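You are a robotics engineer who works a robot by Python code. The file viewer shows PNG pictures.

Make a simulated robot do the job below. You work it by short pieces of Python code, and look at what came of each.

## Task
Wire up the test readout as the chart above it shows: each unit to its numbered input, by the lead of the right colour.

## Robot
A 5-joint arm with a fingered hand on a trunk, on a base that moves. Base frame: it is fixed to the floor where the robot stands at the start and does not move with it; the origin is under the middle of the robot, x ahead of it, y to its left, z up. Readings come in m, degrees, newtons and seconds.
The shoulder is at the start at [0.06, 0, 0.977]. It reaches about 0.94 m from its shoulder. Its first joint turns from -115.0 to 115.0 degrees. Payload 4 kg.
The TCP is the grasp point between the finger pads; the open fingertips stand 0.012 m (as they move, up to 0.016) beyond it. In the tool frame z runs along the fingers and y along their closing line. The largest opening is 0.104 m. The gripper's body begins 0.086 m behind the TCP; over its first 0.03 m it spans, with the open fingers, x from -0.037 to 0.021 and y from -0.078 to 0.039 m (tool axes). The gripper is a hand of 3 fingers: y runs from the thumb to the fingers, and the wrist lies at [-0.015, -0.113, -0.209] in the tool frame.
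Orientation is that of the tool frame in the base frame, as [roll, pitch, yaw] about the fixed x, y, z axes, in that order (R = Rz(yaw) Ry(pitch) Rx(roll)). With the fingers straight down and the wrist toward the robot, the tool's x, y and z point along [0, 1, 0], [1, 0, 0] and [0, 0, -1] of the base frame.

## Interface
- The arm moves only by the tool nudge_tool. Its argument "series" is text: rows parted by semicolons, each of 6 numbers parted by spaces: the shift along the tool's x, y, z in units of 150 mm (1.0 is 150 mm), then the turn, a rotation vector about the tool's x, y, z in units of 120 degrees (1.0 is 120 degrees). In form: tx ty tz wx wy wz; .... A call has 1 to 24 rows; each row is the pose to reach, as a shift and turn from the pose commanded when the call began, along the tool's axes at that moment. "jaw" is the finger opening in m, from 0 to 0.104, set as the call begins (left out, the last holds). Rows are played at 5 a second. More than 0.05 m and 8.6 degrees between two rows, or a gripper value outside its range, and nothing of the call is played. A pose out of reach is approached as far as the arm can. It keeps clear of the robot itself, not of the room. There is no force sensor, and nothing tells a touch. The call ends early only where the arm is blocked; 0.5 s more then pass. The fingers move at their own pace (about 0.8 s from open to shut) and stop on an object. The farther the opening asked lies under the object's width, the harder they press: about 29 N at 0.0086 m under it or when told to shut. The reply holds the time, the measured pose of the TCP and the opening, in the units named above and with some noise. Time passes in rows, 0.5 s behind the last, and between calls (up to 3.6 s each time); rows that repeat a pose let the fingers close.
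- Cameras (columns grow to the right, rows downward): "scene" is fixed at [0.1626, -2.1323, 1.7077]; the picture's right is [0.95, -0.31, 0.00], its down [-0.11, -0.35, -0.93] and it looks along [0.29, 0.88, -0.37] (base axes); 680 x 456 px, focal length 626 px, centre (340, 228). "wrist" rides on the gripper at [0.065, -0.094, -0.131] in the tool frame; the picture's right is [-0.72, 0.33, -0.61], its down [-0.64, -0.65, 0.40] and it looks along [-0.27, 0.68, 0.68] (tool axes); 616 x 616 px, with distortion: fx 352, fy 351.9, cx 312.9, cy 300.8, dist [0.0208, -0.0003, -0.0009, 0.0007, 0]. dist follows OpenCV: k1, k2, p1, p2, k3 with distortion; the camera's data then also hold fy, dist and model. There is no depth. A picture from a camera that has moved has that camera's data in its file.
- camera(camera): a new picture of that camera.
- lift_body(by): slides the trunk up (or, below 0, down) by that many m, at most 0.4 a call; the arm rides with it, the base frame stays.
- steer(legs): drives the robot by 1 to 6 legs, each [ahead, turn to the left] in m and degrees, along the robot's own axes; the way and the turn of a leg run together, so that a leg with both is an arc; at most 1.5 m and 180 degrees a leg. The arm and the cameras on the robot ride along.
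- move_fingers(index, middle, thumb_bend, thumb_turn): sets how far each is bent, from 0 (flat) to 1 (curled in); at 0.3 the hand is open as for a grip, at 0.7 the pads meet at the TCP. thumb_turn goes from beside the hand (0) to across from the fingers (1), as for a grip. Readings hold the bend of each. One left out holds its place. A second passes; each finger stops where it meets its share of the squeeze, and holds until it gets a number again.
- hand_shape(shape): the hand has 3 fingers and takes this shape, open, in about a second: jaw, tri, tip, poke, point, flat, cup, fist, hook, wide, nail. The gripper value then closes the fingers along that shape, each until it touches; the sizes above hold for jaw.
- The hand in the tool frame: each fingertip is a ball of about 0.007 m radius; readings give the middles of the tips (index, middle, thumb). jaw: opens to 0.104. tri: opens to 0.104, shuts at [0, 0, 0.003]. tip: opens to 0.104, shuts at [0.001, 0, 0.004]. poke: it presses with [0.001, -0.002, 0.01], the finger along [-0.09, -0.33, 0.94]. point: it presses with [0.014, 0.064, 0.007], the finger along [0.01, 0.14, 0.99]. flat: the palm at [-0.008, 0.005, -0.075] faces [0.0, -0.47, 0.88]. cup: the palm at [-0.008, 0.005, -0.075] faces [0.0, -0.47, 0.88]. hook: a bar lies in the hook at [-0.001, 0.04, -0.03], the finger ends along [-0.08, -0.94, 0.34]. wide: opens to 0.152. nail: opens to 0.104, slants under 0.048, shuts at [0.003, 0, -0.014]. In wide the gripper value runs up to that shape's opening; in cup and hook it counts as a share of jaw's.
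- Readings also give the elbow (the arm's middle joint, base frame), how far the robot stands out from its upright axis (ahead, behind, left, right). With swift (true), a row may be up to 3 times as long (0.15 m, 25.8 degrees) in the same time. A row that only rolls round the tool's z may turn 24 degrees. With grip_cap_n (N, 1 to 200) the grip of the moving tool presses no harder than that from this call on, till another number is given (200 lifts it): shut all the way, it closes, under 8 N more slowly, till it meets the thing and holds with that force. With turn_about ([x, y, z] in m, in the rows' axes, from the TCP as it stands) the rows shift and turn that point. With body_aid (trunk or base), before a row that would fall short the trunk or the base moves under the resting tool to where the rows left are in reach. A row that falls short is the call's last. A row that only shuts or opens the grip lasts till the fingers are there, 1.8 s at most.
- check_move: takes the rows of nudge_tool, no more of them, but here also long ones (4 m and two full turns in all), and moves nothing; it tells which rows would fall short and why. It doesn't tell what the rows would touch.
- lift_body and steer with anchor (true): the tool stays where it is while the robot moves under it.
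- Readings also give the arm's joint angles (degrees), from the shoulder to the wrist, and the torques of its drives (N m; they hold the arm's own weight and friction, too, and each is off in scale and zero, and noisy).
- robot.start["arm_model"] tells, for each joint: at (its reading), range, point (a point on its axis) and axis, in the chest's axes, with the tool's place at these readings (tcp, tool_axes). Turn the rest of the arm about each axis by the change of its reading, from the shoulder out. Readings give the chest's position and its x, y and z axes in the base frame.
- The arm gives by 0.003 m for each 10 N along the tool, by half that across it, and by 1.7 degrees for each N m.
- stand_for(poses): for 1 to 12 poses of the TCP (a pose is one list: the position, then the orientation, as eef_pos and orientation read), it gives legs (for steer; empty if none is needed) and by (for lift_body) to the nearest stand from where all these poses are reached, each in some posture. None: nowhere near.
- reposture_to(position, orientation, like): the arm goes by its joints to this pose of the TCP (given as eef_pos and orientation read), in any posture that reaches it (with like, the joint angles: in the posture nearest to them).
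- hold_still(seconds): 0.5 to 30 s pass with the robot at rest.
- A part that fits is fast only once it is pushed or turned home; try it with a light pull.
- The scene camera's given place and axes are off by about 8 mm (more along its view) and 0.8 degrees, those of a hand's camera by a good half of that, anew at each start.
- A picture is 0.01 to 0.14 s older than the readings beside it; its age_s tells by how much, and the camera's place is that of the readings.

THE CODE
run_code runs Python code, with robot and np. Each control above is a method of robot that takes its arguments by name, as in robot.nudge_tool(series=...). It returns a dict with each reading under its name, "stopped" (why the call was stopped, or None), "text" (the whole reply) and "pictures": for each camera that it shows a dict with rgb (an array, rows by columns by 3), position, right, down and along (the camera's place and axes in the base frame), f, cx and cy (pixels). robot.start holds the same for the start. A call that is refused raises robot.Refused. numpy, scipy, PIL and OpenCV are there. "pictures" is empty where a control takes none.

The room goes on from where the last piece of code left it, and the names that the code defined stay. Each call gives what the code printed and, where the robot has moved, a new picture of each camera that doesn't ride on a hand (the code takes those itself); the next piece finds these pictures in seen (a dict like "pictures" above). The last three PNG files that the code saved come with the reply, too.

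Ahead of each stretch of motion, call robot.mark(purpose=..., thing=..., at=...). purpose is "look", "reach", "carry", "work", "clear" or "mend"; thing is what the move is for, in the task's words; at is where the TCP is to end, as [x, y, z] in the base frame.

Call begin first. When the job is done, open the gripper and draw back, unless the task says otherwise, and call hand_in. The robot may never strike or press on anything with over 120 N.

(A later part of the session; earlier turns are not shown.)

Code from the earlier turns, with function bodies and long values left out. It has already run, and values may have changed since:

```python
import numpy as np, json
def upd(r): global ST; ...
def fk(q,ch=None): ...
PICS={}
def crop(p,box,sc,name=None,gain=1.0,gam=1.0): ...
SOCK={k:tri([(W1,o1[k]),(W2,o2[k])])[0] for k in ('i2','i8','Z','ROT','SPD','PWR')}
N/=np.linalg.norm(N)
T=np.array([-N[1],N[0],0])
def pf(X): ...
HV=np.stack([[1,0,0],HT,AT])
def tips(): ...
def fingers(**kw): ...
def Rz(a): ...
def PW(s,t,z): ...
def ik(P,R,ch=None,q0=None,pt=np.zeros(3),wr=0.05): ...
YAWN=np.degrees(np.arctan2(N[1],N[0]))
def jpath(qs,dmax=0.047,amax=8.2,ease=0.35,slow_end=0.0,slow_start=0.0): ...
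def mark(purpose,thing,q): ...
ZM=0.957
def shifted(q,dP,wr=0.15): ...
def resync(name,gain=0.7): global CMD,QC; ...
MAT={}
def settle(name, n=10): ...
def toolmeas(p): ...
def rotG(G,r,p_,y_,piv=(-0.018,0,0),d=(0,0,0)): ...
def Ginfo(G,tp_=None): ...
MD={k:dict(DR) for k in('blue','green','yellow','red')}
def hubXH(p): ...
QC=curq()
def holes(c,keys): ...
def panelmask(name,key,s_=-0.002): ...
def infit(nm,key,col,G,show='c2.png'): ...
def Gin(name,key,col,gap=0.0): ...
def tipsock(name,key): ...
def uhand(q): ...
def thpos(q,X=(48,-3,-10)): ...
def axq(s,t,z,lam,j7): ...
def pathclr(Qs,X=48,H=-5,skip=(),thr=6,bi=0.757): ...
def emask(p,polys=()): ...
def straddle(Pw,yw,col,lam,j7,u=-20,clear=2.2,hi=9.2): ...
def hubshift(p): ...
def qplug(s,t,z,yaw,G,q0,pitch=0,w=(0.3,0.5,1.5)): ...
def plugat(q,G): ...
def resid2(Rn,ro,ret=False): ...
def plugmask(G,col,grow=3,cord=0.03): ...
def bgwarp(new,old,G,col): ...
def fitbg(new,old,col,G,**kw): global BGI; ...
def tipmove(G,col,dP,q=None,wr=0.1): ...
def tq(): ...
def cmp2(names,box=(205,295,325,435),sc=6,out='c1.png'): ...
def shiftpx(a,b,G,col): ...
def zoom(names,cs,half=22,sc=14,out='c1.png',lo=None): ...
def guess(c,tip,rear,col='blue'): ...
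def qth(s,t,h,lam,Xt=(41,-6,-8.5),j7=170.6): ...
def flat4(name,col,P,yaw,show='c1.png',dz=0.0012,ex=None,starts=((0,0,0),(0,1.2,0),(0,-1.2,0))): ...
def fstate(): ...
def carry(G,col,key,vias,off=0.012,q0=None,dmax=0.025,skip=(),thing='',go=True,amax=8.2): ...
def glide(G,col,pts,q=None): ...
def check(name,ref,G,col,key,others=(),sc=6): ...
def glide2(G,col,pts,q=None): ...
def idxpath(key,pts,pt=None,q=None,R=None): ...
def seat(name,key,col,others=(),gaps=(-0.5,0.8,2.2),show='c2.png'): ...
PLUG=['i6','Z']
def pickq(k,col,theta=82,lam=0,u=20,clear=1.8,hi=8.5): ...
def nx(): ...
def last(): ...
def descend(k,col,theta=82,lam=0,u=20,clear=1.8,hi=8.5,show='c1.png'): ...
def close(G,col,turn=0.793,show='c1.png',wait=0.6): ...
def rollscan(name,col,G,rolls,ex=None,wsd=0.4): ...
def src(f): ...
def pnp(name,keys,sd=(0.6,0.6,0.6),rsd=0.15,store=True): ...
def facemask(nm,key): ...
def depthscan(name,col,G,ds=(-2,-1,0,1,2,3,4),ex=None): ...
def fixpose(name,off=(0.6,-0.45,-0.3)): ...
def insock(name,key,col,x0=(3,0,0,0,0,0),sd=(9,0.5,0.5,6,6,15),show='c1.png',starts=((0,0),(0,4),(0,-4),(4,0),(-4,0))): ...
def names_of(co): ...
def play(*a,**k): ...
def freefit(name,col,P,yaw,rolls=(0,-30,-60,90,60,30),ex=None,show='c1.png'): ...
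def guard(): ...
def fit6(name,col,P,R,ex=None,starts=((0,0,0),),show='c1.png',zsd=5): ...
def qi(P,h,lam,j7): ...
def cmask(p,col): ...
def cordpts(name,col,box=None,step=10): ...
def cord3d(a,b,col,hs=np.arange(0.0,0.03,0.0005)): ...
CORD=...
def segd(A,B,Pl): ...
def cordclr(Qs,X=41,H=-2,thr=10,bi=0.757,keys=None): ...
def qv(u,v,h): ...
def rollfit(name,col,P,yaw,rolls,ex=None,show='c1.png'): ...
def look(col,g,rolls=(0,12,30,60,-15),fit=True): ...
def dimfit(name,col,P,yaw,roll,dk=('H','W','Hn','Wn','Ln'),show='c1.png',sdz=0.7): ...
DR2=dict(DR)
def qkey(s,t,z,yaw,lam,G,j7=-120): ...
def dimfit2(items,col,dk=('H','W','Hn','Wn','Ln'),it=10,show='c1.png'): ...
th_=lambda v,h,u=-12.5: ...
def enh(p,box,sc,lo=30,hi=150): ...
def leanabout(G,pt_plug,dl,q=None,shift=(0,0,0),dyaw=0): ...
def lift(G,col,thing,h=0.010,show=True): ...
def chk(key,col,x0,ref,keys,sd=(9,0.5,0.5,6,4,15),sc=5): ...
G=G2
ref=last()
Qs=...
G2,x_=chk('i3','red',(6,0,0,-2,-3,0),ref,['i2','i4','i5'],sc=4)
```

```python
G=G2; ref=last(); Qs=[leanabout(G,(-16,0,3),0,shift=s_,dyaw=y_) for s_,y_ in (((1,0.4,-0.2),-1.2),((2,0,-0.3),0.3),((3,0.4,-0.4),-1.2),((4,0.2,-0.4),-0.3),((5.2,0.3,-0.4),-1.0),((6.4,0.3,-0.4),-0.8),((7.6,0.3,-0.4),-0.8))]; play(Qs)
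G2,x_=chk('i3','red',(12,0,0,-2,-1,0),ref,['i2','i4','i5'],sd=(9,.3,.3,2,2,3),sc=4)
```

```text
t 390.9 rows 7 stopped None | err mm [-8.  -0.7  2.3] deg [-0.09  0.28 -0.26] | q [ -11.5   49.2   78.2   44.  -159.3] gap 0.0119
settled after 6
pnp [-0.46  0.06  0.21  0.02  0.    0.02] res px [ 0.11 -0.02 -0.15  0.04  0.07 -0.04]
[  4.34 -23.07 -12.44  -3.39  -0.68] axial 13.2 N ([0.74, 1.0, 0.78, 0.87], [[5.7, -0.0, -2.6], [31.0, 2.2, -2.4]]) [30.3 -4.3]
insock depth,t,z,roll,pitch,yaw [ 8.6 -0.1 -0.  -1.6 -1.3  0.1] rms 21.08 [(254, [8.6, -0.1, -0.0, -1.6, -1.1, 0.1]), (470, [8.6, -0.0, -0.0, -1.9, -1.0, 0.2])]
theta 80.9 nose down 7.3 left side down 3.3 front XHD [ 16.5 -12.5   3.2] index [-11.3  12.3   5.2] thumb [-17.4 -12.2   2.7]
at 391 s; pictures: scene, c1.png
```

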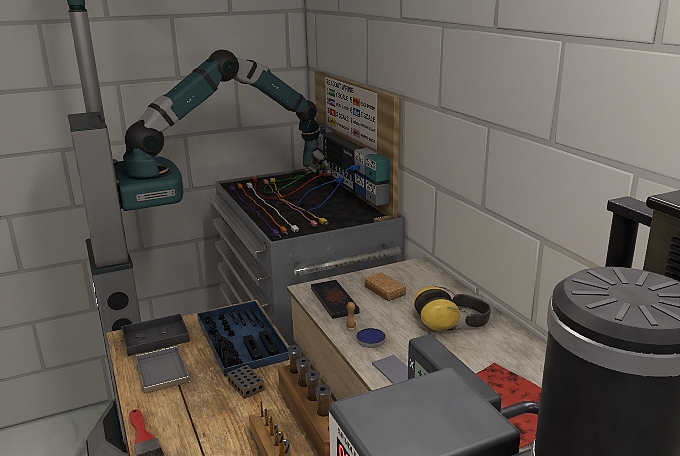

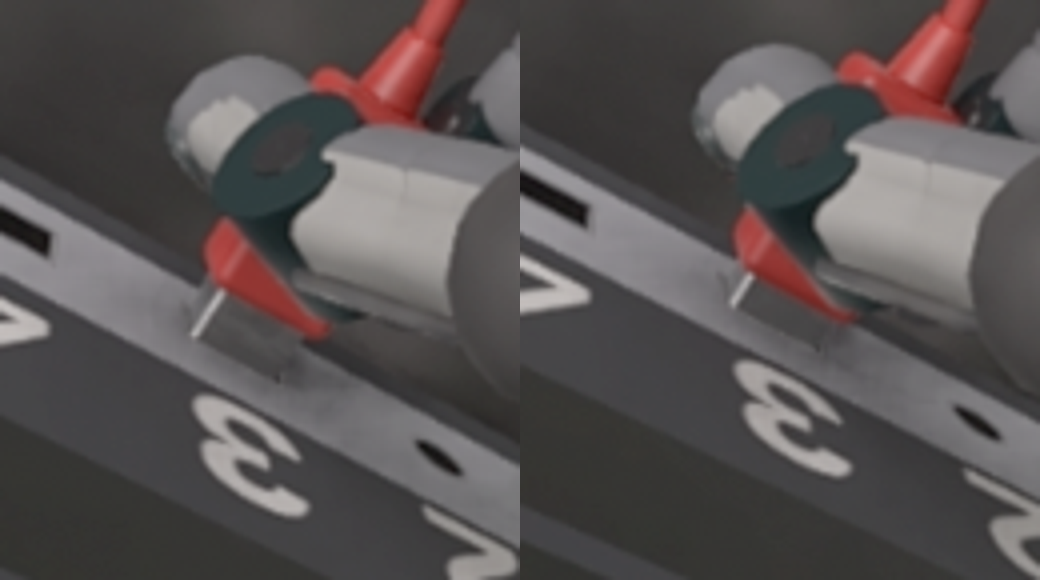

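```python
def behind(key,G,back,gap,dyaw=-4,lam_=None):
    "ease the push, let go, straddle the boot"
    play([leanabout(G,(-16,0,3),0,shift=(-back*f_,0,0)) for f_ in (0.5,1)],quiet=True); fingers(thumb_bend=0.705,thumb_turn=0.68)
    n=nx(); settle(n,n=4); resync(n); R_=Rz(dyaw)@fk(QC)[1]; s0=-28.2-gap
    Qs=idxpath(key,[(s0+8,15,2),(s0-2,14.6,1.4),(s0-10,12.5,1.0),(s0-14,9.6,1.0)],R=R_); play(Qs,quiet=True); fingers(thumb_bend=0.712,thumb_turn=0.803)
def lookin(key,col,keys,dep,show=True):
    n=nx(); p=settle(n); pnp(n,keys); print(tq(),'axial %.1f N'%((abs(tq()[3])-0.28)/0.235),fstate(),tipsock(n,key)); G2,x=insock(n,key,col,x0=(dep,0,0,0,0,0),sd=(9,.3,.3,2,3,5),show=None,starts=((0,0),))
    if show: crop(p,(150,230,400,480),3,'c1.png',gam=0.65)
    return x
behind('i3',G2,7.0,4.2); x_=lookin('i3','red',['i2','i4','i5'],8.6)
```

```text
bend [0.73, 1.0, 0.38, 0.64] stopped None gap 0.0384 
 tips tool [[6.2, -0.6, -1.4], [-10.1, -6.6, -56.5], [54.9, -21.9, -7.0]] 
 XHD [[6.2, 0.4, -1.5], [-10.1, 28.7, -49.1], [54.9, -13.3, -18.8]]
settled after 3
bend [0.75, 1.0, 0.71, 0.86] stopped None gap 0.0063 
 tips tool [[5.6, -4.0, -3.2], [-10.1, -6.6, -56.5], [24.9, -7.6, 0.9]] 
 XHD [[5.6, -1.3, -5.0], [-10.1, 28.7, -49.1], [24.9, -6.6, -3.9]]
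pnp [ 0.38 -0.16 -1.06 -0.03  0.05  0.03] res px [-0.09 -0.11 -0.06  0.11  0.1  -0.01]
[  0.83 -21.85  -6.39  -0.41  -0.2 ] axial 0.6 N ([0.75, 1.0, 0.71, 0.86], [[5.6, -1.3, -5.0], [24.9, -6.6, -3.9]]) [[-45.9, 8.3, 0.2], [-44.8, -11.6, -1.4]]
insock depth,t,z,roll,pitch,yaw [ 8.5 -0.1  0.  -1.3 -0.   2.7] rms 12.92 []
theta 74.7 nose down 8.8 left side down 2.7 front XHD [  5.1 -43.3   1.3] index [-41.2  10.6   0.5] thumb [-40.9  -9.3  -1.6]
at 396 s; pictures: scene, c1.png
```

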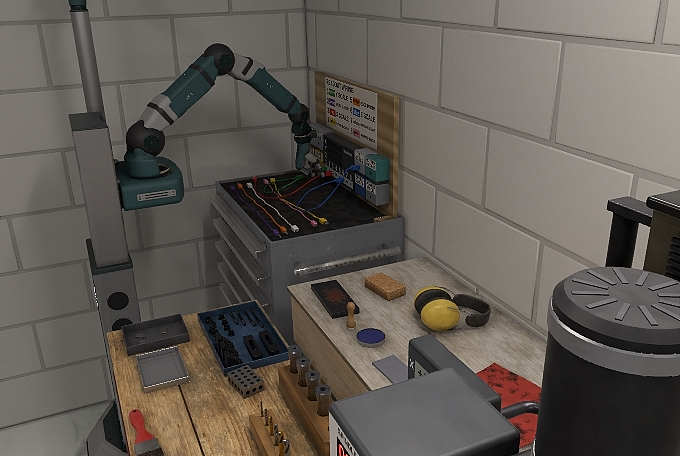

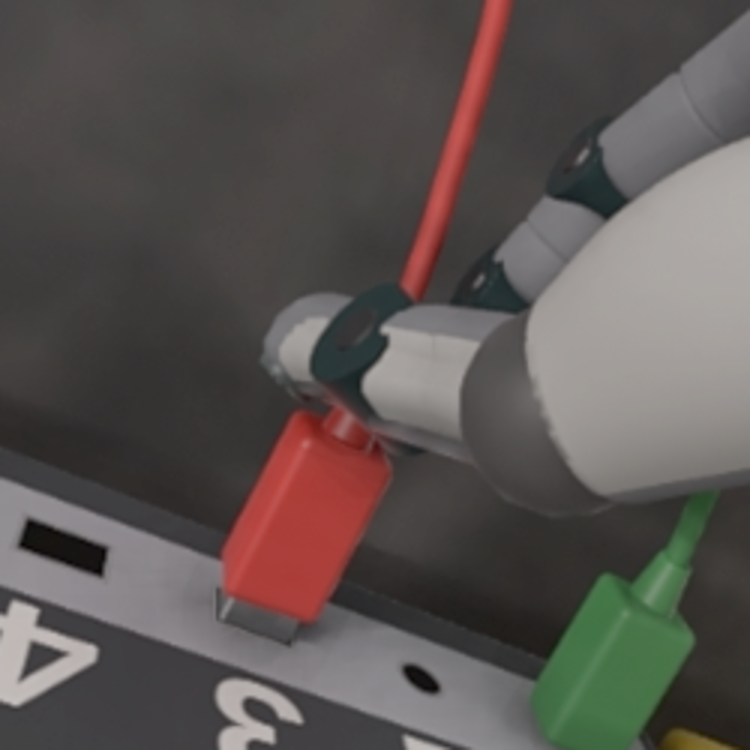

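```python
def pushhome(key,col,keys,end=-31,v=9.8,z=0.9,thing=''):
    resync(last()); itm=tips()[0]
    Qs=idxpath(key,[(s_,v,z) for s_ in (-42.5,-40,-38,-36,-34,-32.5,end)],pt=itm); mark('work',thing,Qs[-1]); play(Qs); return lookin(key,col,keys,12.5)
x_=pushhome('i3','red',['i2','i4','i5'],end=-30.5,thing='red plug into input 3')
```

```text
t 397.5 rows 7 stopped None | err mm [-7.2 -1.6  0.4] deg [-0.16  0.3  -0.07] | q [ -11.9   46.4   84.3   40.8 -155.3] gap 0.0091
settled after 3
pnp [ 0.42 -0.03  0.22  0.02 -0.   -0.02] res px [ 0.03 -0.   -0.1   0.08  0.06 -0.06]
[  3.42 -24.43 -12.48  -3.13  -0.55] axial 12.1 N ([0.74, 1.0, 0.73, 0.82], [[5.2, -1.3, -3.4], [28.9, 0.2, -2.7]]) [[-36.8, 9.6, 0.3], [-43.3, -13.1, -2.1]]
insock depth,t,z,roll,pitch,yaw [10.4 -0.1  0.   0.2  1.8  1.6] rms 13.84 []
theta 75.7 nose down 10.3 left side down 1.3 front XHD [  7.3 -36.7   1.6] index [-34.1  10.8  -0.9] thumb [-41.2 -11.8  -3.4]
at 398 s; pictures: scene, c1.png
```

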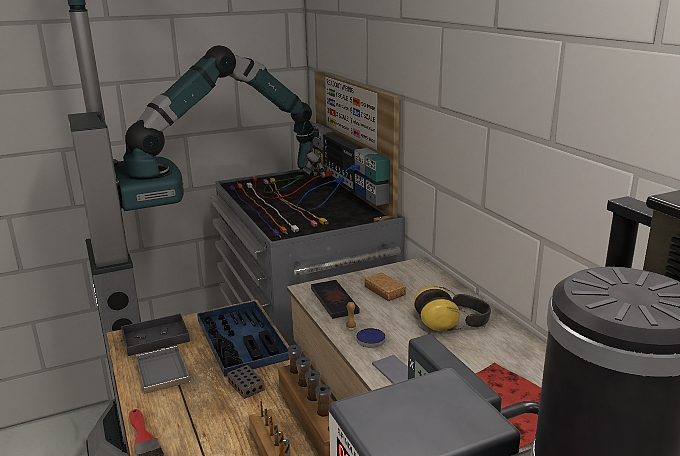

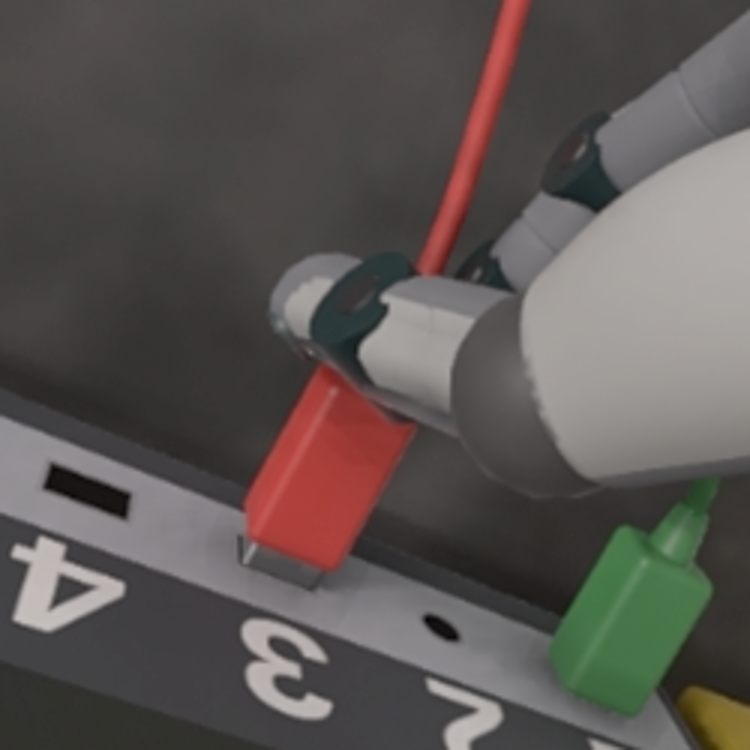

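```python
def pushmore(key,col,keys,pts,dep=12.5):
    P_,R_=fk(QC); play([ik(P_+(a*N+b*T+np.array([0,0,c_]))/1000,R_,q0=QC,wr=0.03)[0] for a,b,c_ in pts]); return lookin(key,col,keys,dep)
x_=pushmore('i3','red',['i2','i4','i5'],[(1.3,0.2,0.3),(2.6,0.4,0.5),(4,0.5,0.6)])
```

```text
t 398.6 rows 3 stopped None | err mm [-5.7 -2.6  1.7] deg [-0.03  0.2  -0.07] | q [ -11.8   46.9   83.2   41.2 -155.4] gap 0.0099
pnp [-0.58 -0.7  -0.32  0.01  0.01 -0.05] res px [ 0.02 -0.06 -0.07  0.11  0.03 -0.1 ]
[  1.3  -22.65 -11.52  -2.8   -0.6 ] axial 10.7 N ([0.75, 1.0, 0.69, 0.84], [[3.7, 0.0, -4.0], [27.4, -10.0, -5.4]]) [[-34.1, 10.3, 2.0], [-29.8, -15.1, 3.2]]
insock depth,t,z,roll,pitch,yaw [15.2  0.1  0.  -0.3  0.4 -1. ] rms 21.78 []
theta 78.3 nose down 8.9 left side down 2.3 front XHD [  5.9 -37.3   3.1] index [-36.7   9.7   1.8] thumb [-32.  -15.6   2.9]
at 399 s; pictures: scene, c1.png
```

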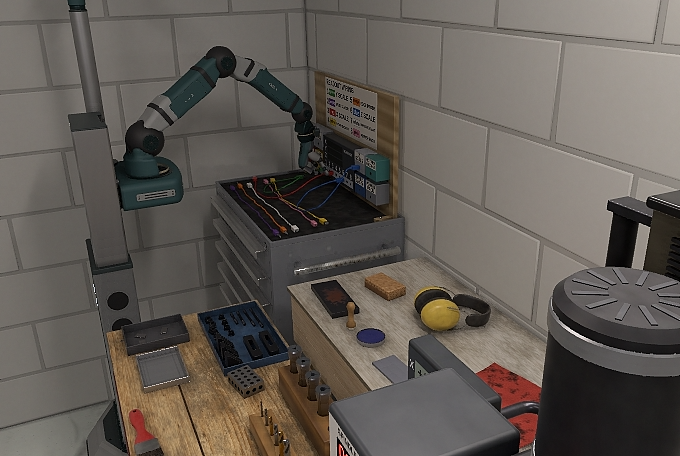

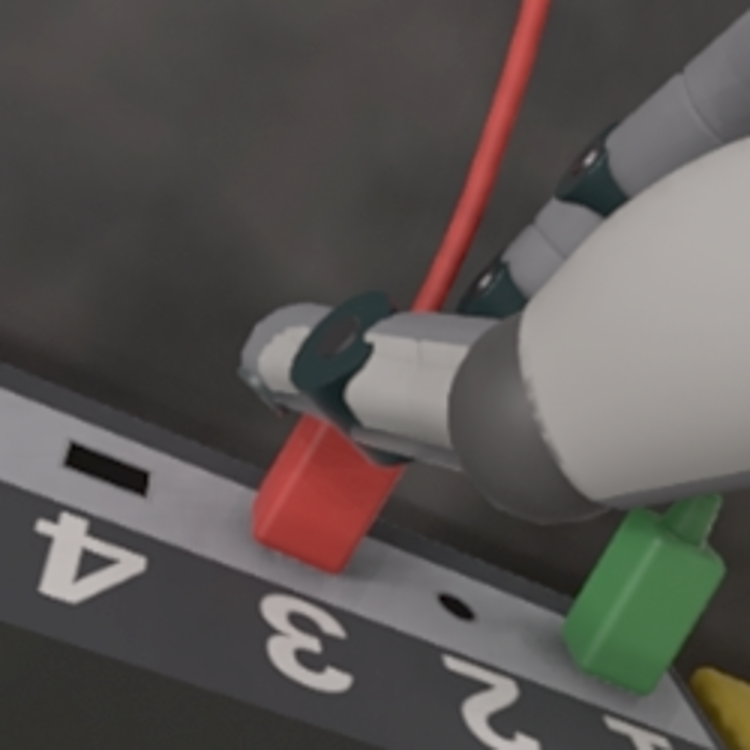

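```python
def leave(key,col,keys,back=11,thing=''):
    P_,R_=fk(QC); Qs=[ik(P_+(-a*N+np.array([0,0,0.3]))/1000,R_,q0=QC,wr=0.03)[0] for a in (back*0.5,back)]; mark('clear',thing,Qs[-1]); play(Qs,quiet=True); fingers(index=0.757,thumb_bend=0.705,thumb_turn=0.68)
    n=nx(); p=settle(n); pnp(n,keys); x=seat(n,key,col,show=None); resync(n); PLUG.append(key); a=pf(SOCK[key]); dz=a[2]-ZM
    CORD[col+' '+key]=np.array([PW(s_,a[1],a[2]-dz*f_) for s_,f_ in ((-.037,0),(-.07,.07),(-.10,.25),(-.14,.6),(-.18,.92))]); return x
print({k:v.shape for k,v in CORD.items()})
x_=leave('i3','red',['i2','i4','i5'],back=14,thing='red plug in input 3')
a=pf(SOCK['i1']); CORD['green i1']=np.array([PW(s_,a[1],a[2]-0.07*f_) for s_,f_ in ((-.037,0),(-.07,.07),(-.10,.25),(-.14,.6),(-.18,.92))])
qg=pickq('whiteR','white',theta=84,u=19); qa=shifted(qg,[0,0,0.018])
vi=[shifted(QC,[-0.006,0.003,0.022]),axq(-.16,-.13,1.085,4,-142),axq(-.245,-.27,1.055,0,-120),shifted(qg,[-0.002,0.012,0.04]),qa]
Qs=jpath([QC]+vi,dmax=0.045,slow_start=0.01,slow_end=0.01); print(len(Qs),pathclr(Qs,39,-5,thr=9),cordclr(Qs,39,-5,thr=10),pathclr([qg],39,-5,thr=8,skip=('whiteR',)))
```

```text
{'blue i6': (8, 3)}
bend [0.75, 1.0, 0.73, 0.74] stopped None gap 0.0194 
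 tips tool [[6.0, -4.0, -3.8], [-10.1, -6.6, -56.5], [39.0, -10.3, -1.4]] 
 XHD [[6.0, -0.9, -5.4], [-10.1, 28.7, -49.1], [39.0, -7.4, -7.3]]
settled after 5
pnp [ 0.37 -0.03  0.2   0.   -0.01  0.03] res px [ 0.04 -0.03 -0.1   0.08  0.05 -0.03]
i3 gap -0.0  t -0.0  yaw -0.1 rms 10.8 [(np.float64(1.0), [-0.0, 0.0, -0.1]), (np.float64(1.0), [-0.0, -0.0, -0.1]), (np.float64(1.0), [0.0, -0.0, -0.1])]
15 [(2.5, 'idx1', 'boot i3', 0), (7.5, 'idx1', 'in i3', 0), (8.7, 'th1', 'boot i3', 0), (8.9, 'th1', 'orangeR', 14)] [(6.1, 'idx1', 'red i3', 0), (8.0, 'idx2', 'red i3', 0)] [(0.4, 'th1', 'mat', 0), (1.7, 'idx1', 'mat', 0), (1.8, 'th1', 'orangeR', 0), (3.0, 'idx2', 'mat', 0)]
at 401 s; pictures: scene
```

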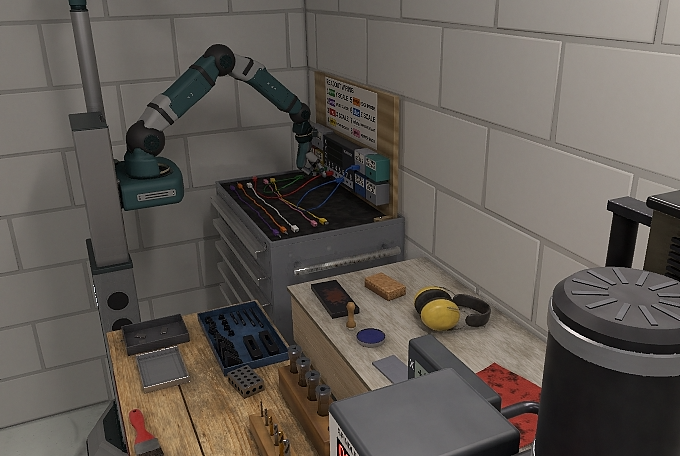

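```python
nm=[k for k in PICS if k.startswith('w') and k[1:].isdigit() and int(k[1:])>195 and abs(pf(toolmeas(PICS[k])[0])[1]+0.355)<0.02]; print(nm); wv=nm[0]
x_=dimfit2([(wv,*MAT['whiteR'],0)],'white',dk=('L','H','W','Hn','Wn','Ln','rb0','rb1'),it=7,show='c1.png')
for k in ('orange','purple'): MD[k]=dict(DR2,L=0.026,W=0.013,H=0.013,Ln=0.0305,Wn=0.0063,Hn=0.0063,rr=0.003,lt=0.002,tp=0.0009,round=1)
MD['pink']=dict(MD['orange'],Ln=0.0095,Wn=0.0055,Hn=0.0055)
x_=dimfit2([(wv,*MAT['orangeR'],0)],'orange',dk=('L','H','W','Wn','Ln','rr','rb0','rb1'),it=7,show='c2.png')
x_=dimfit2([(wv,*MAT['pinkR'],0)],'pink',dk=('L','H','W','Wn','Ln','rr'),it=7,show='c3.png')
```

```text
['w199', 'w200', 'w201', 'w202']
rms 8.03 {'L': 28.38, 'H': 11.64, 'W': 17.75, 'Hn': 5.55, 'Wn': 13.14, 'Ln': 8.33, 'rb0': 4.0, 'rb1': 3.03} [0.4]
rms 7.95 {'L': 28.14, 'H': 12.35, 'W': 13.76, 'Wn': 7.39, 'Ln': 29.57, 'rr': 2.66, 'rb0': 4.56, 'rb1': 3.32} [-0.5]
rms 9.36 {'L': 27.8, 'H': 12.29, 'W': 13.08, 'Wn': 5.33, 'Ln': 9.01, 'rr': 2.66} [0.1]
at 401 s; pictures: c1.png, c2.png, c3.png
```

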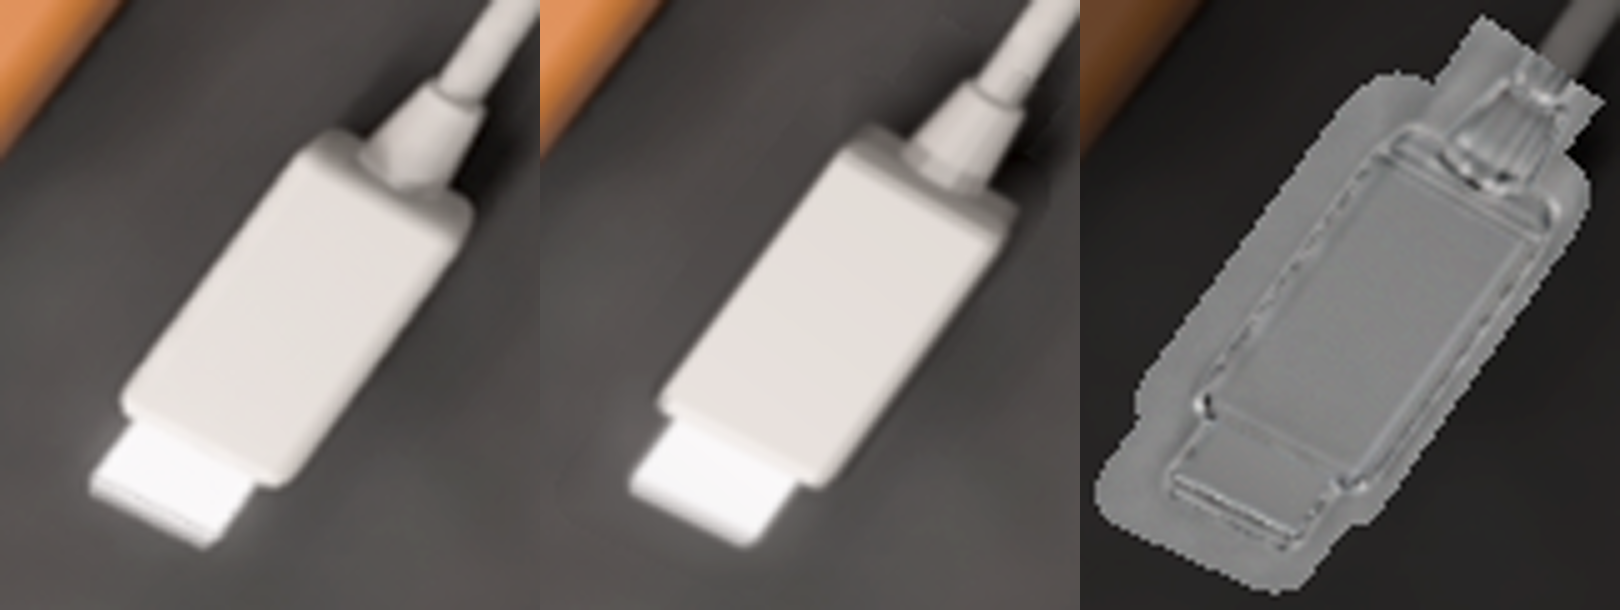

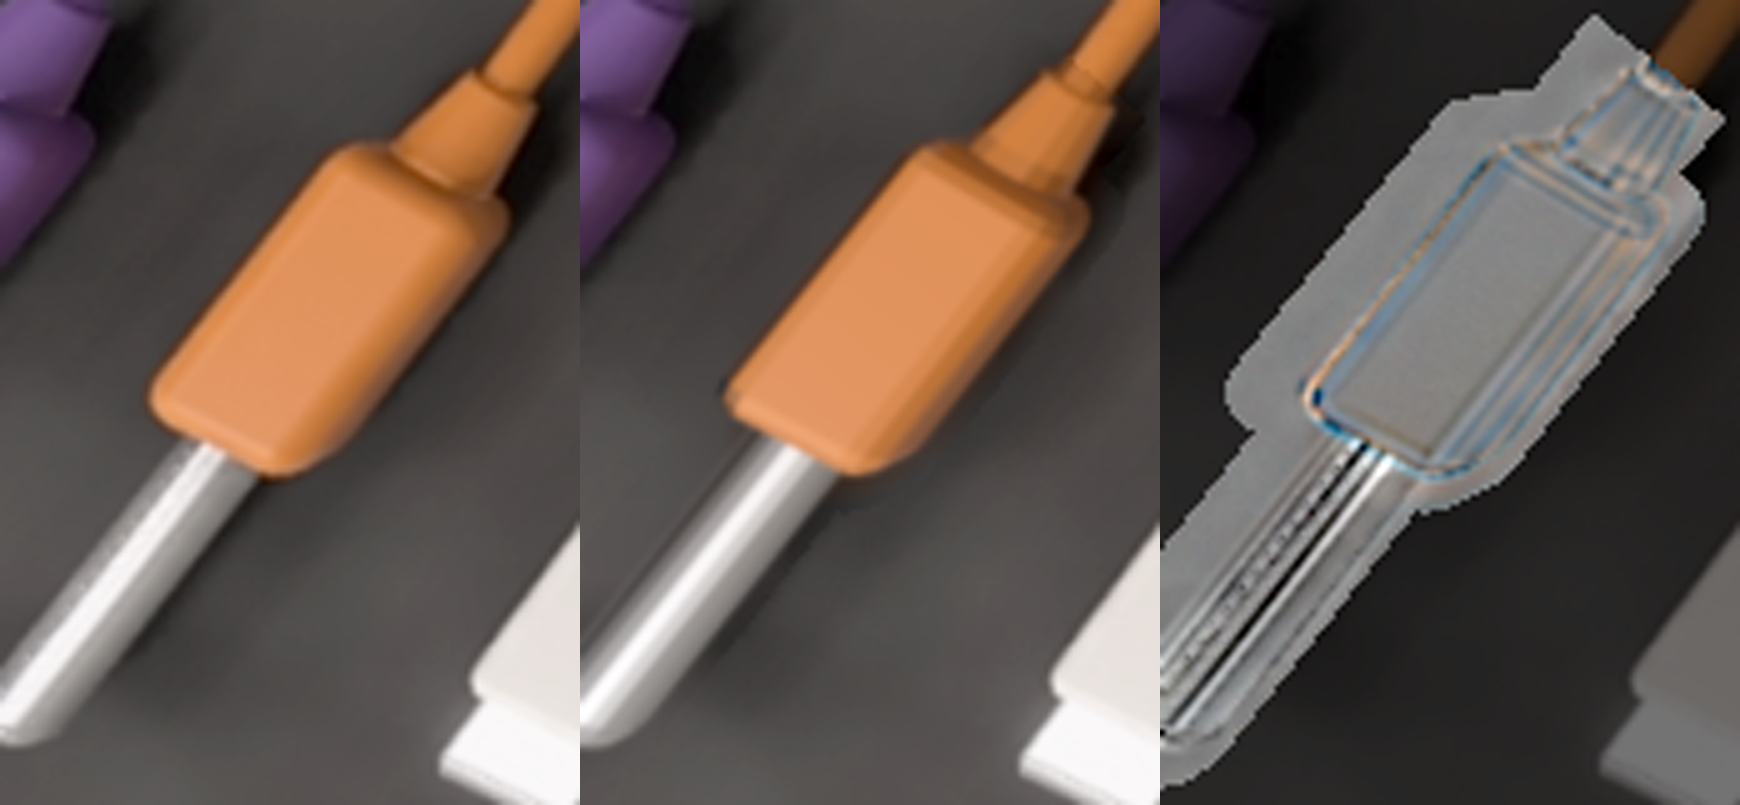

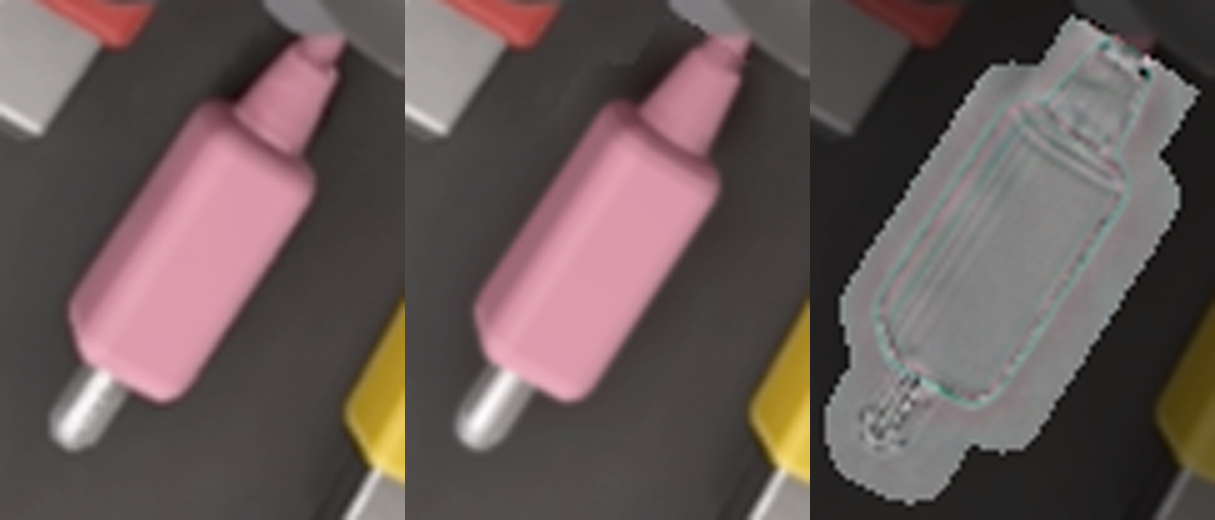

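```python
MD['white'].update(W=0.0174,H=0.012,Hn=0.0047,Wn=0.0131,Ln=0.0086,L=0.0283,rb0=0.004)
for k in ('orange','purple'): MD[k].update(L=0.028,W=0.0132,H=0.0125,Ln=0.0298,Wn=0.0065,Hn=0.0065,rr=0.0027,rb0=0.0043,rb1=0.0031)
MD['pink']=dict(MD['orange'],Ln=0.0091,Wn=0.0054,Hn=0.0054)
_,MAT['whiteR']=flat4(wv,'white',*MAT['whiteR'],show=None); _,MAT['orangeR']=flat4(wv,'orange',*MAT['orangeR'],show=None); _,MAT['pinkR']=flat4(wv,'pink',*MAT['pinkR'],show=None); _,MAT['yellowR']=flat4(wv,'yellow',*MAT['yellowR'],show=None)
qg=pickq('whiteR','white',theta=84,u=20,lam=-3,clear=1.0); qa=shifted(qg,[0,0,0.018])
vi=[shifted(QC,[-0.006,0.003,0.022]),axq(-.16,-.13,1.085,4,-142),axq(-.245,-.27,1.055,0,-120),shifted(qg,[-0.002,0.012,0.04]),qa]
Qs=jpath([QC]+vi,dmax=0.045,slow_start=0.01,slow_end=0.01); print(pathclr([qg],39,-5,thr=8,skip=('whiteR',)))
mark('reach','white lead, right plug',qg); play(Qs); n=nx(); p=settle(n); print(fstate(),hubXH(p)); G,MAT['whiteR']=flat4(n,'white',*MAT['whiteR'],show=None); crop(p,(150,230,400,480),3,'c1.png',gam=0.8);
```

```text
flat [-0.265  -0.4164] yaw -90.0 moved [0.2 1.1] -0.5 rms 8.2
theta 84.2 nose down 0.0 left side down 0.1 front XHD [ 57.  -68.   13.7] index [-60.2  58.2  18.7] thumb [-59.   23.7  22.1]
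flat [-0.2996 -0.4083] yaw -90.1 moved [0.5 1.8] 0.5 rms 7.6
theta 84.3 nose down 0.0 left side down 0.1 front XHD [ 92.3 -63.4  13.4] index [-52.2  92.8  18.4] thumb [-51.   58.3  21.8]
flat [-0.1951 -0.4024] yaw -89.7 moved [ 0.6 -1.2] -0.9 rms 9.7
theta 83.9 nose down 0.0 left side down 0.1 front XHD [-11.1 -47.   13.6] index [-46.2 -11.4  18.4] thumb [-45.2 -45.9  21.8]
flat [-0.1594 -0.3973] yaw -86.2 moved [-2.  1.] 3.9 rms 9.0
theta 80.4 nose down 0.0 left side down 0.1 front XHD [-46.1 -38.2  13.8] index [-44.1 -44.5  18.6] thumb [-45.2 -79.   22. ]
[(1.3, 'th1', 'orangeR', 0), (1.7, 'idx1', 'mat', 0), (2.0, 'th1', 'mat', 0), (3.4, 'idx2', 'mat', 0), (7.7, 'mid3', 'mat', 0)]
t 404.0 rows 15 stopped None | err mm [-0.9 -0.3 -0.4] deg [-0.02  0.07 -0.52] | q [  22.8   39.8  106.1   37.2 -106.2] gap 0.0196
([0.75, 1.0, 0.76, 0.75], [[6.0, -0.9, -5.4], [40.1, -7.5, -7.7]]) [40.  -5.4]
flat [-0.2652 -0.417 ] yaw -90.2 moved [ 0.6 -0.2] -0.1 rms 14.1
theta 83.6 nose down -1.2 left side down -2.8 front XHD [ 17.5 -24.   13.9] index [-21.3  14.9  19.1] thumb [-18.5 -19.5  22.9]
at 404 s; pictures: scene, c1.png
```

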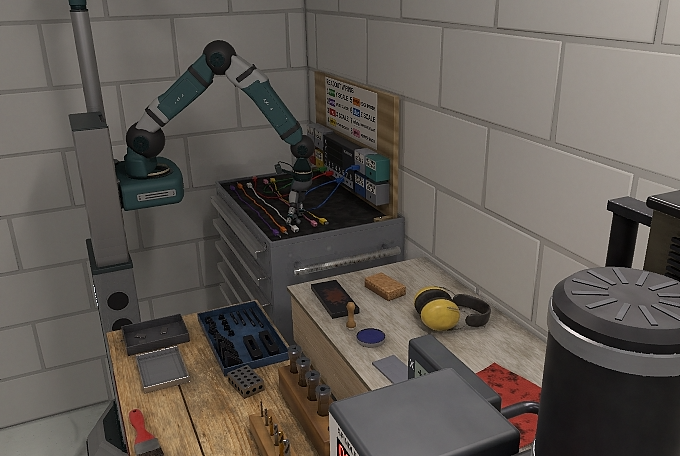

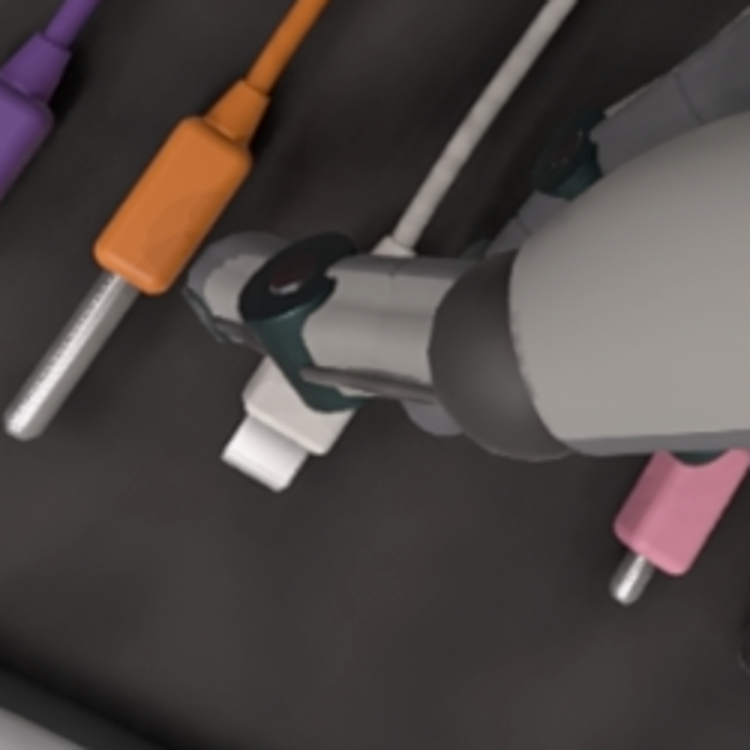

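```python
G=descend('whiteR','white',theta=83,lam=-3,u=19,clear=1.3,hi=8.4,show=None)
fingers(thumb_turn=0.815); upd(robot.hold_still(seconds=1.0)); n=nx(); p=settle(n); print(fstate(),tq(),hubXH(p))
Pt,Rt=toolmeas(p); G,_=flat4(n,'white',Pt+Rt@(G[0]+G[1]@[0,0.003,0]),YAWN-89,show='c1.png'); Gm=G
```

```text
[  22.9   42.4  105.2   35.4 -105.6] [(-1.4, 'th1', 'orangeR', 3), (1.0, 'idx1', 'whiteR', 3), (1.6, 'idx1', 'mat', 3), (2.3, 'th1', 'whiteR', 3)]
t 405.3 rows 4 stopped None | err mm [-1.3 -1.   0.7] deg [0.01 0.01 0.27] | q [  23.    42.2  105.4   35.4 -106. ] gap 0.0196
[  1.52 -19.35  -5.3   -0.23  -0.23] ([0.75, 1.0, 0.76, 0.75], [[6.0, -0.9, -5.4], [40.1, -7.5, -7.7]])
flat [-0.2658 -0.4168] yaw -89.8 moved [-0.2 -0.6] 0.4 rms 14.8
theta 82.8 nose down -1.2 left side down -2.7 front XHD [ 18.5 -21.6  -3.3] index [-18.9  15.1   1.8] thumb [-16.5 -19.4   5.6]
[51.3 -3.1]
bend [0.75, 1.0, 0.72, 0.84] stopped None gap 0.0119 
 tips tool [[6.0, -3.3, -3.2], [-10.1, -6.6, -56.5], [32.2, -7.3, -1.0]] 
 XHD [[6.0, -0.7, -4.5], [-10.1, 28.7, -49.1], [32.2, -5.2, -5.2]]
([0.75, 1.0, 0.75, 0.84], [[6.0, -0.7, -4.5], [32.9, -2.4, -5.4]]) [  0.6  -18.24  -4.73  -0.29  -0.18] [51.6 -6.4]
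flat [-0.264  -0.4138] yaw -94.3 moved [-3.2 -1.7] -5.3 rms 15.3
theta 87.3 nose down -1.0 left side down -2.8 front XHD [ 17.6 -18.3  -2.3] index [-17.   12.5   1.9] thumb [-16.5 -14.3   4.1]
at 407 s; pictures: scene, c1.png
```

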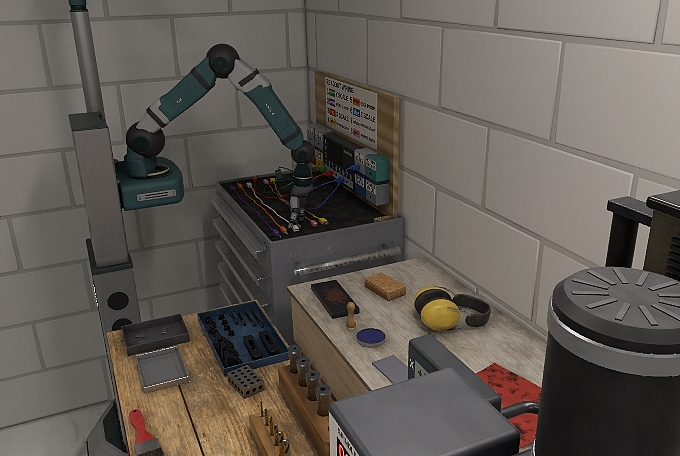

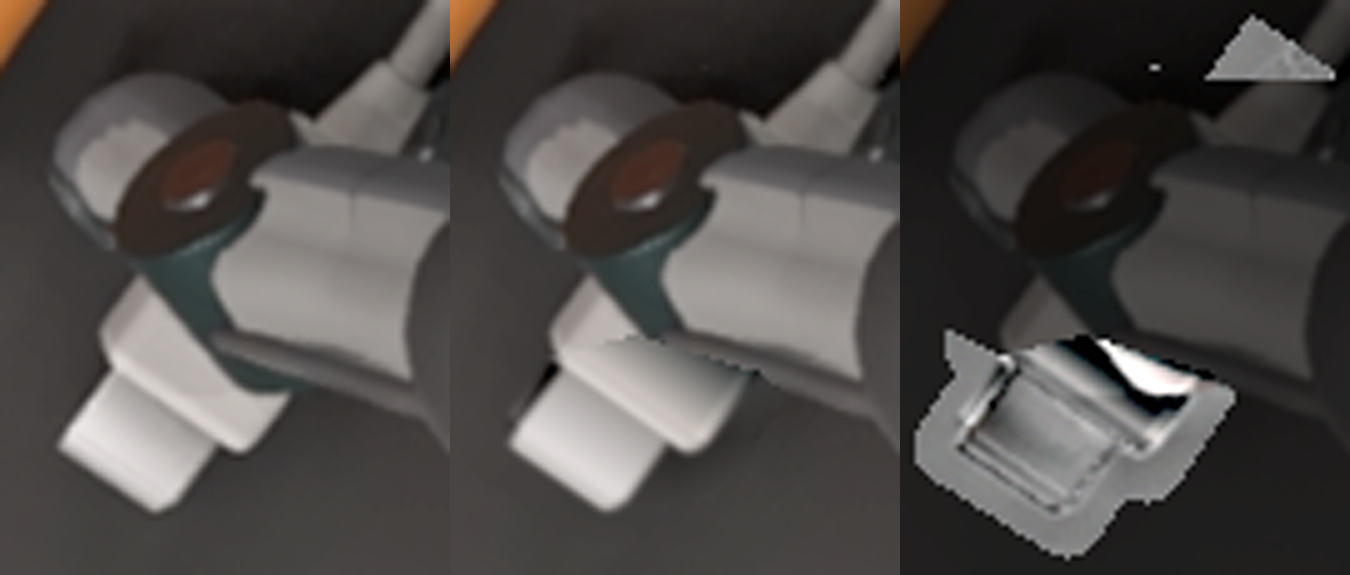

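```python
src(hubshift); _hub0=hubshift
def hubshift(p):
    if 'hub2' in p: return p['hub2']
    d,sc_=_hub0(p); M=np.array([[-1.55,1.0],[-.8,-2.3]]); X,H,_=HV@np.array(p['st']['fingertips'][2])*1000
    e=np.array([X-0.2-39.2,-7.2+0.55*(H+5.5)+8.6]); 
    if np.abs(np.linalg.solve(M,d)-e).max()>3.5: d=M@e
    p['hub2']=(d,sc_); return d,sc_
n=last(); print(hubXH(PICS[n])); Pt,Rt=toolmeas(PICS[n]); G,_=flat4(n,'white',Pt+Rt@G[0],YAWN-94,show='c1.png'); Gm=G
G=lift(G,'white','white lead, right plug')
```

```text
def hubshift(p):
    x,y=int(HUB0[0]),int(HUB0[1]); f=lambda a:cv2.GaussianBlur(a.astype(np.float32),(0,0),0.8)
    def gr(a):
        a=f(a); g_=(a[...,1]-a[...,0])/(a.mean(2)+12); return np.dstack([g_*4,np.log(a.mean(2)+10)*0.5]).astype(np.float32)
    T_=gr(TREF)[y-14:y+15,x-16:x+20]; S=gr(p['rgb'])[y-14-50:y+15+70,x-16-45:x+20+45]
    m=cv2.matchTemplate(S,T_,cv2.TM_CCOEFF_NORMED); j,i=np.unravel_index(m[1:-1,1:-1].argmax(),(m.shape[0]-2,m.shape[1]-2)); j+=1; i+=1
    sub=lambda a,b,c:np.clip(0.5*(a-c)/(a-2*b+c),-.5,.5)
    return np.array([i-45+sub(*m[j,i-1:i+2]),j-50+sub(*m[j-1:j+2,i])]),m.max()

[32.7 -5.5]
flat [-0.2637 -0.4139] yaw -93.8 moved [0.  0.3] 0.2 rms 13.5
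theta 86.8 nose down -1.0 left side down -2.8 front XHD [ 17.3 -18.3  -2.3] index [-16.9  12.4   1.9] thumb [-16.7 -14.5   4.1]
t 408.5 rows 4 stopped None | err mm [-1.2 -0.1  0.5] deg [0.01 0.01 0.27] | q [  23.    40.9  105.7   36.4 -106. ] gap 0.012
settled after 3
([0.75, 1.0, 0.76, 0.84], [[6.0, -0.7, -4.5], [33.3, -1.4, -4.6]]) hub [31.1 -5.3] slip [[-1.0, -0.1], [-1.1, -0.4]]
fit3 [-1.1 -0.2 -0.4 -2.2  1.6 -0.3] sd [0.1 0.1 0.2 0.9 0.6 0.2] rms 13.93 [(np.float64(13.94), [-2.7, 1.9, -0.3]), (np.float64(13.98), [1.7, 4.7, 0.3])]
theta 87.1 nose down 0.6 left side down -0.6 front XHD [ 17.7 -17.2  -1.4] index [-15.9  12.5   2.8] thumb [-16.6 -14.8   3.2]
at 409 s; pictures: scene, c1.png, c2.png
```

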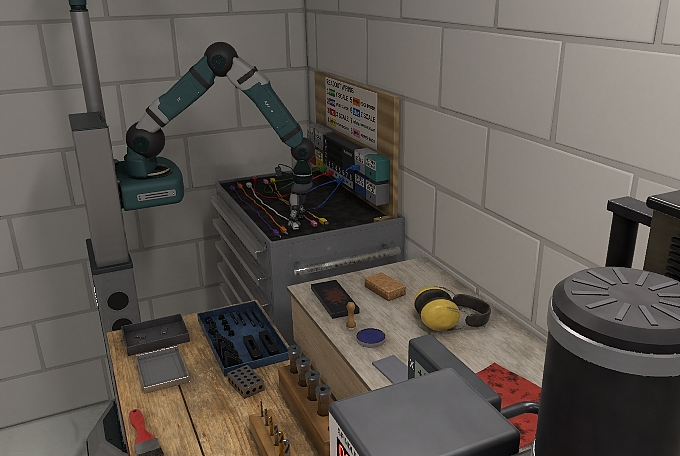

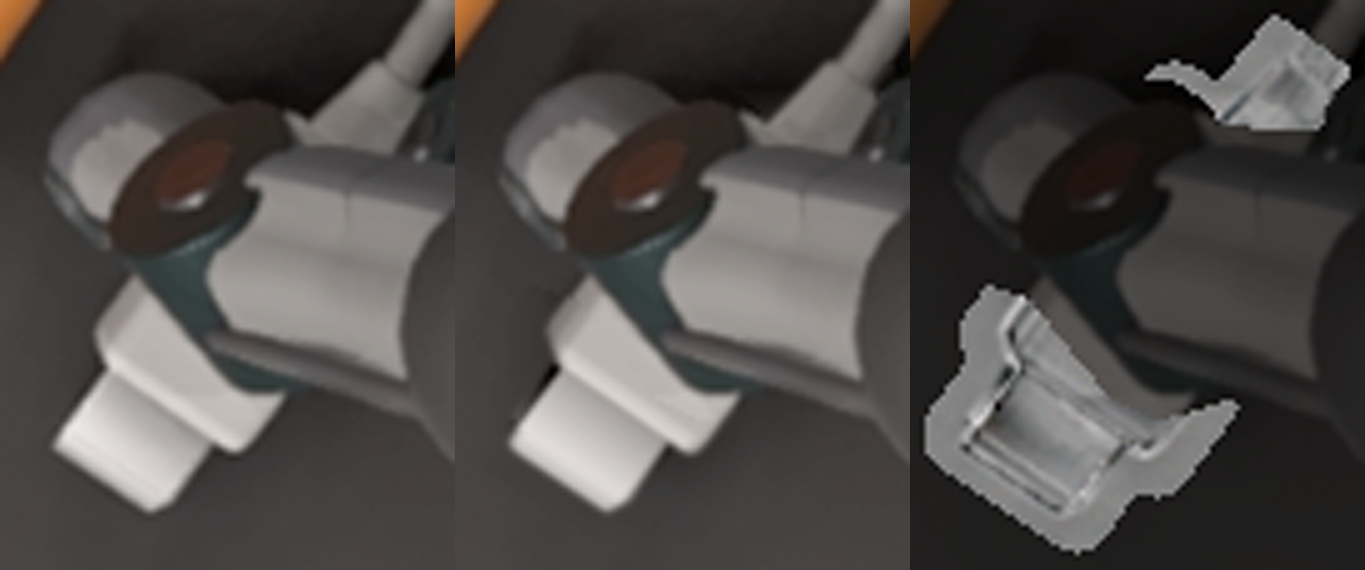

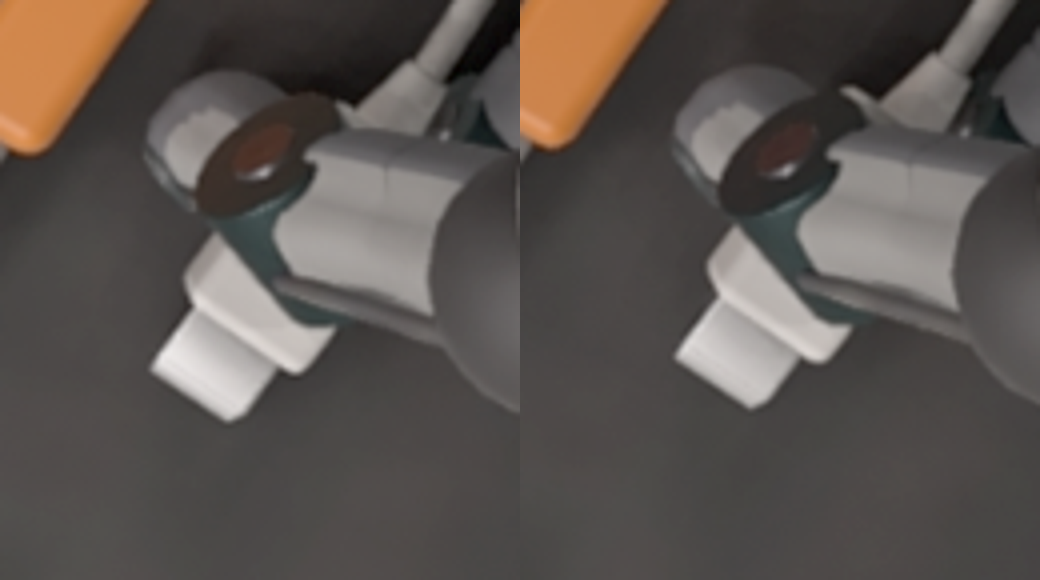

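```python
G=rotG(Gm,-1.5,1.0,-0.4,d=(-1.05,-0.2,-0.3)); Ginfo(G); MAT.pop('whiteR')
Qs=carry(G,'white','HND',[(-.27,-.39,1.03,-84),(-.265,-.27,1.105,-55),(-.20,-.085,1.115,-20),(-.095,.025,1.055,-1)],off=0.010,thing='white lead, right plug',go=False,dmax=0.033); print(cordclr(Qs,33,-4,thr=15))
mark('carry','white lead, right plug',Qs[-1]); play(Qs); print(fstate())
n=nx(); p=settle(n); pnp(n,['i2','HND','EDG']); G2=infit(n,'HND','white',G); crop(p,(0,0,616,616),1.5,'c1.png',gam=0.7);
```

```text
theta 87.2 nose down 0.0 left side down -1.3 front XHD [ 17.7 -17.3  -1.7] index [-16.   12.5   2.6] thumb [-16.6 -14.8   3.2]
(-0.27, -0.39, 1.03, -84) [  20.3   30.1  113.3   37.4 -113.4] [ 0.6  0.4 -0. ]
(-0.265, -0.27, 1.105, -55) [   3.7   14.4  122.2   44.  -125.8] [ 0.9  0.4 -0. ]
(-0.2, -0.085, 1.115, -20) [ -19.6   20.7  110.8   48.9 -137.5] [ 1.1  0.3 -0. ]
(-0.095, 0.025, 1.055, -1) [ -25.6   43.2   83.9   53.1 -150.5] [ 1.2  0.2 -0. ]
HND [ -23.4   57.9   60.6   61.6 -153.7] [ 1.3  0.1 -0. ]
23 []
[]
t 413.5 rows 23 stopped None | err mm [-3.1  0.8  0.1] deg [ 0.02 -0.03  0.31] | q [ -23.6   57.3   61.7   61.  -153.8] gap 0.0119
([0.75, 1.0, 0.77, 0.84], [[6.0, -0.7, -4.5], [33.3, -0.6, -4.2]])
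settled after 4
pnp [ 0.77 -0.39  0.47 -0.09 -0.03 -0.01] res px [-0.06  0.01  0.11 -0.04 -0.08  0.05]
fit3 [-0.4  0.3 -0.7 -1.7  0.6  1.1] sd [0.1 0.1 0.3 0.8 0.7 0.2] rms 13.84 []
theta 86.0 nose down 0.6 left side down 0.3 front XHD [ 17.  -16.8  -0.8] index [-15.4  12.1   3.6] thumb [-17.4 -15.1   3.1]
tip - socket (s,t,z) mm [-12.6   1.9  -0.6] plug ypr [ 1.4  0.6 -0.4]
at 413 s; pictures: scene, c2.png, c1.png
```

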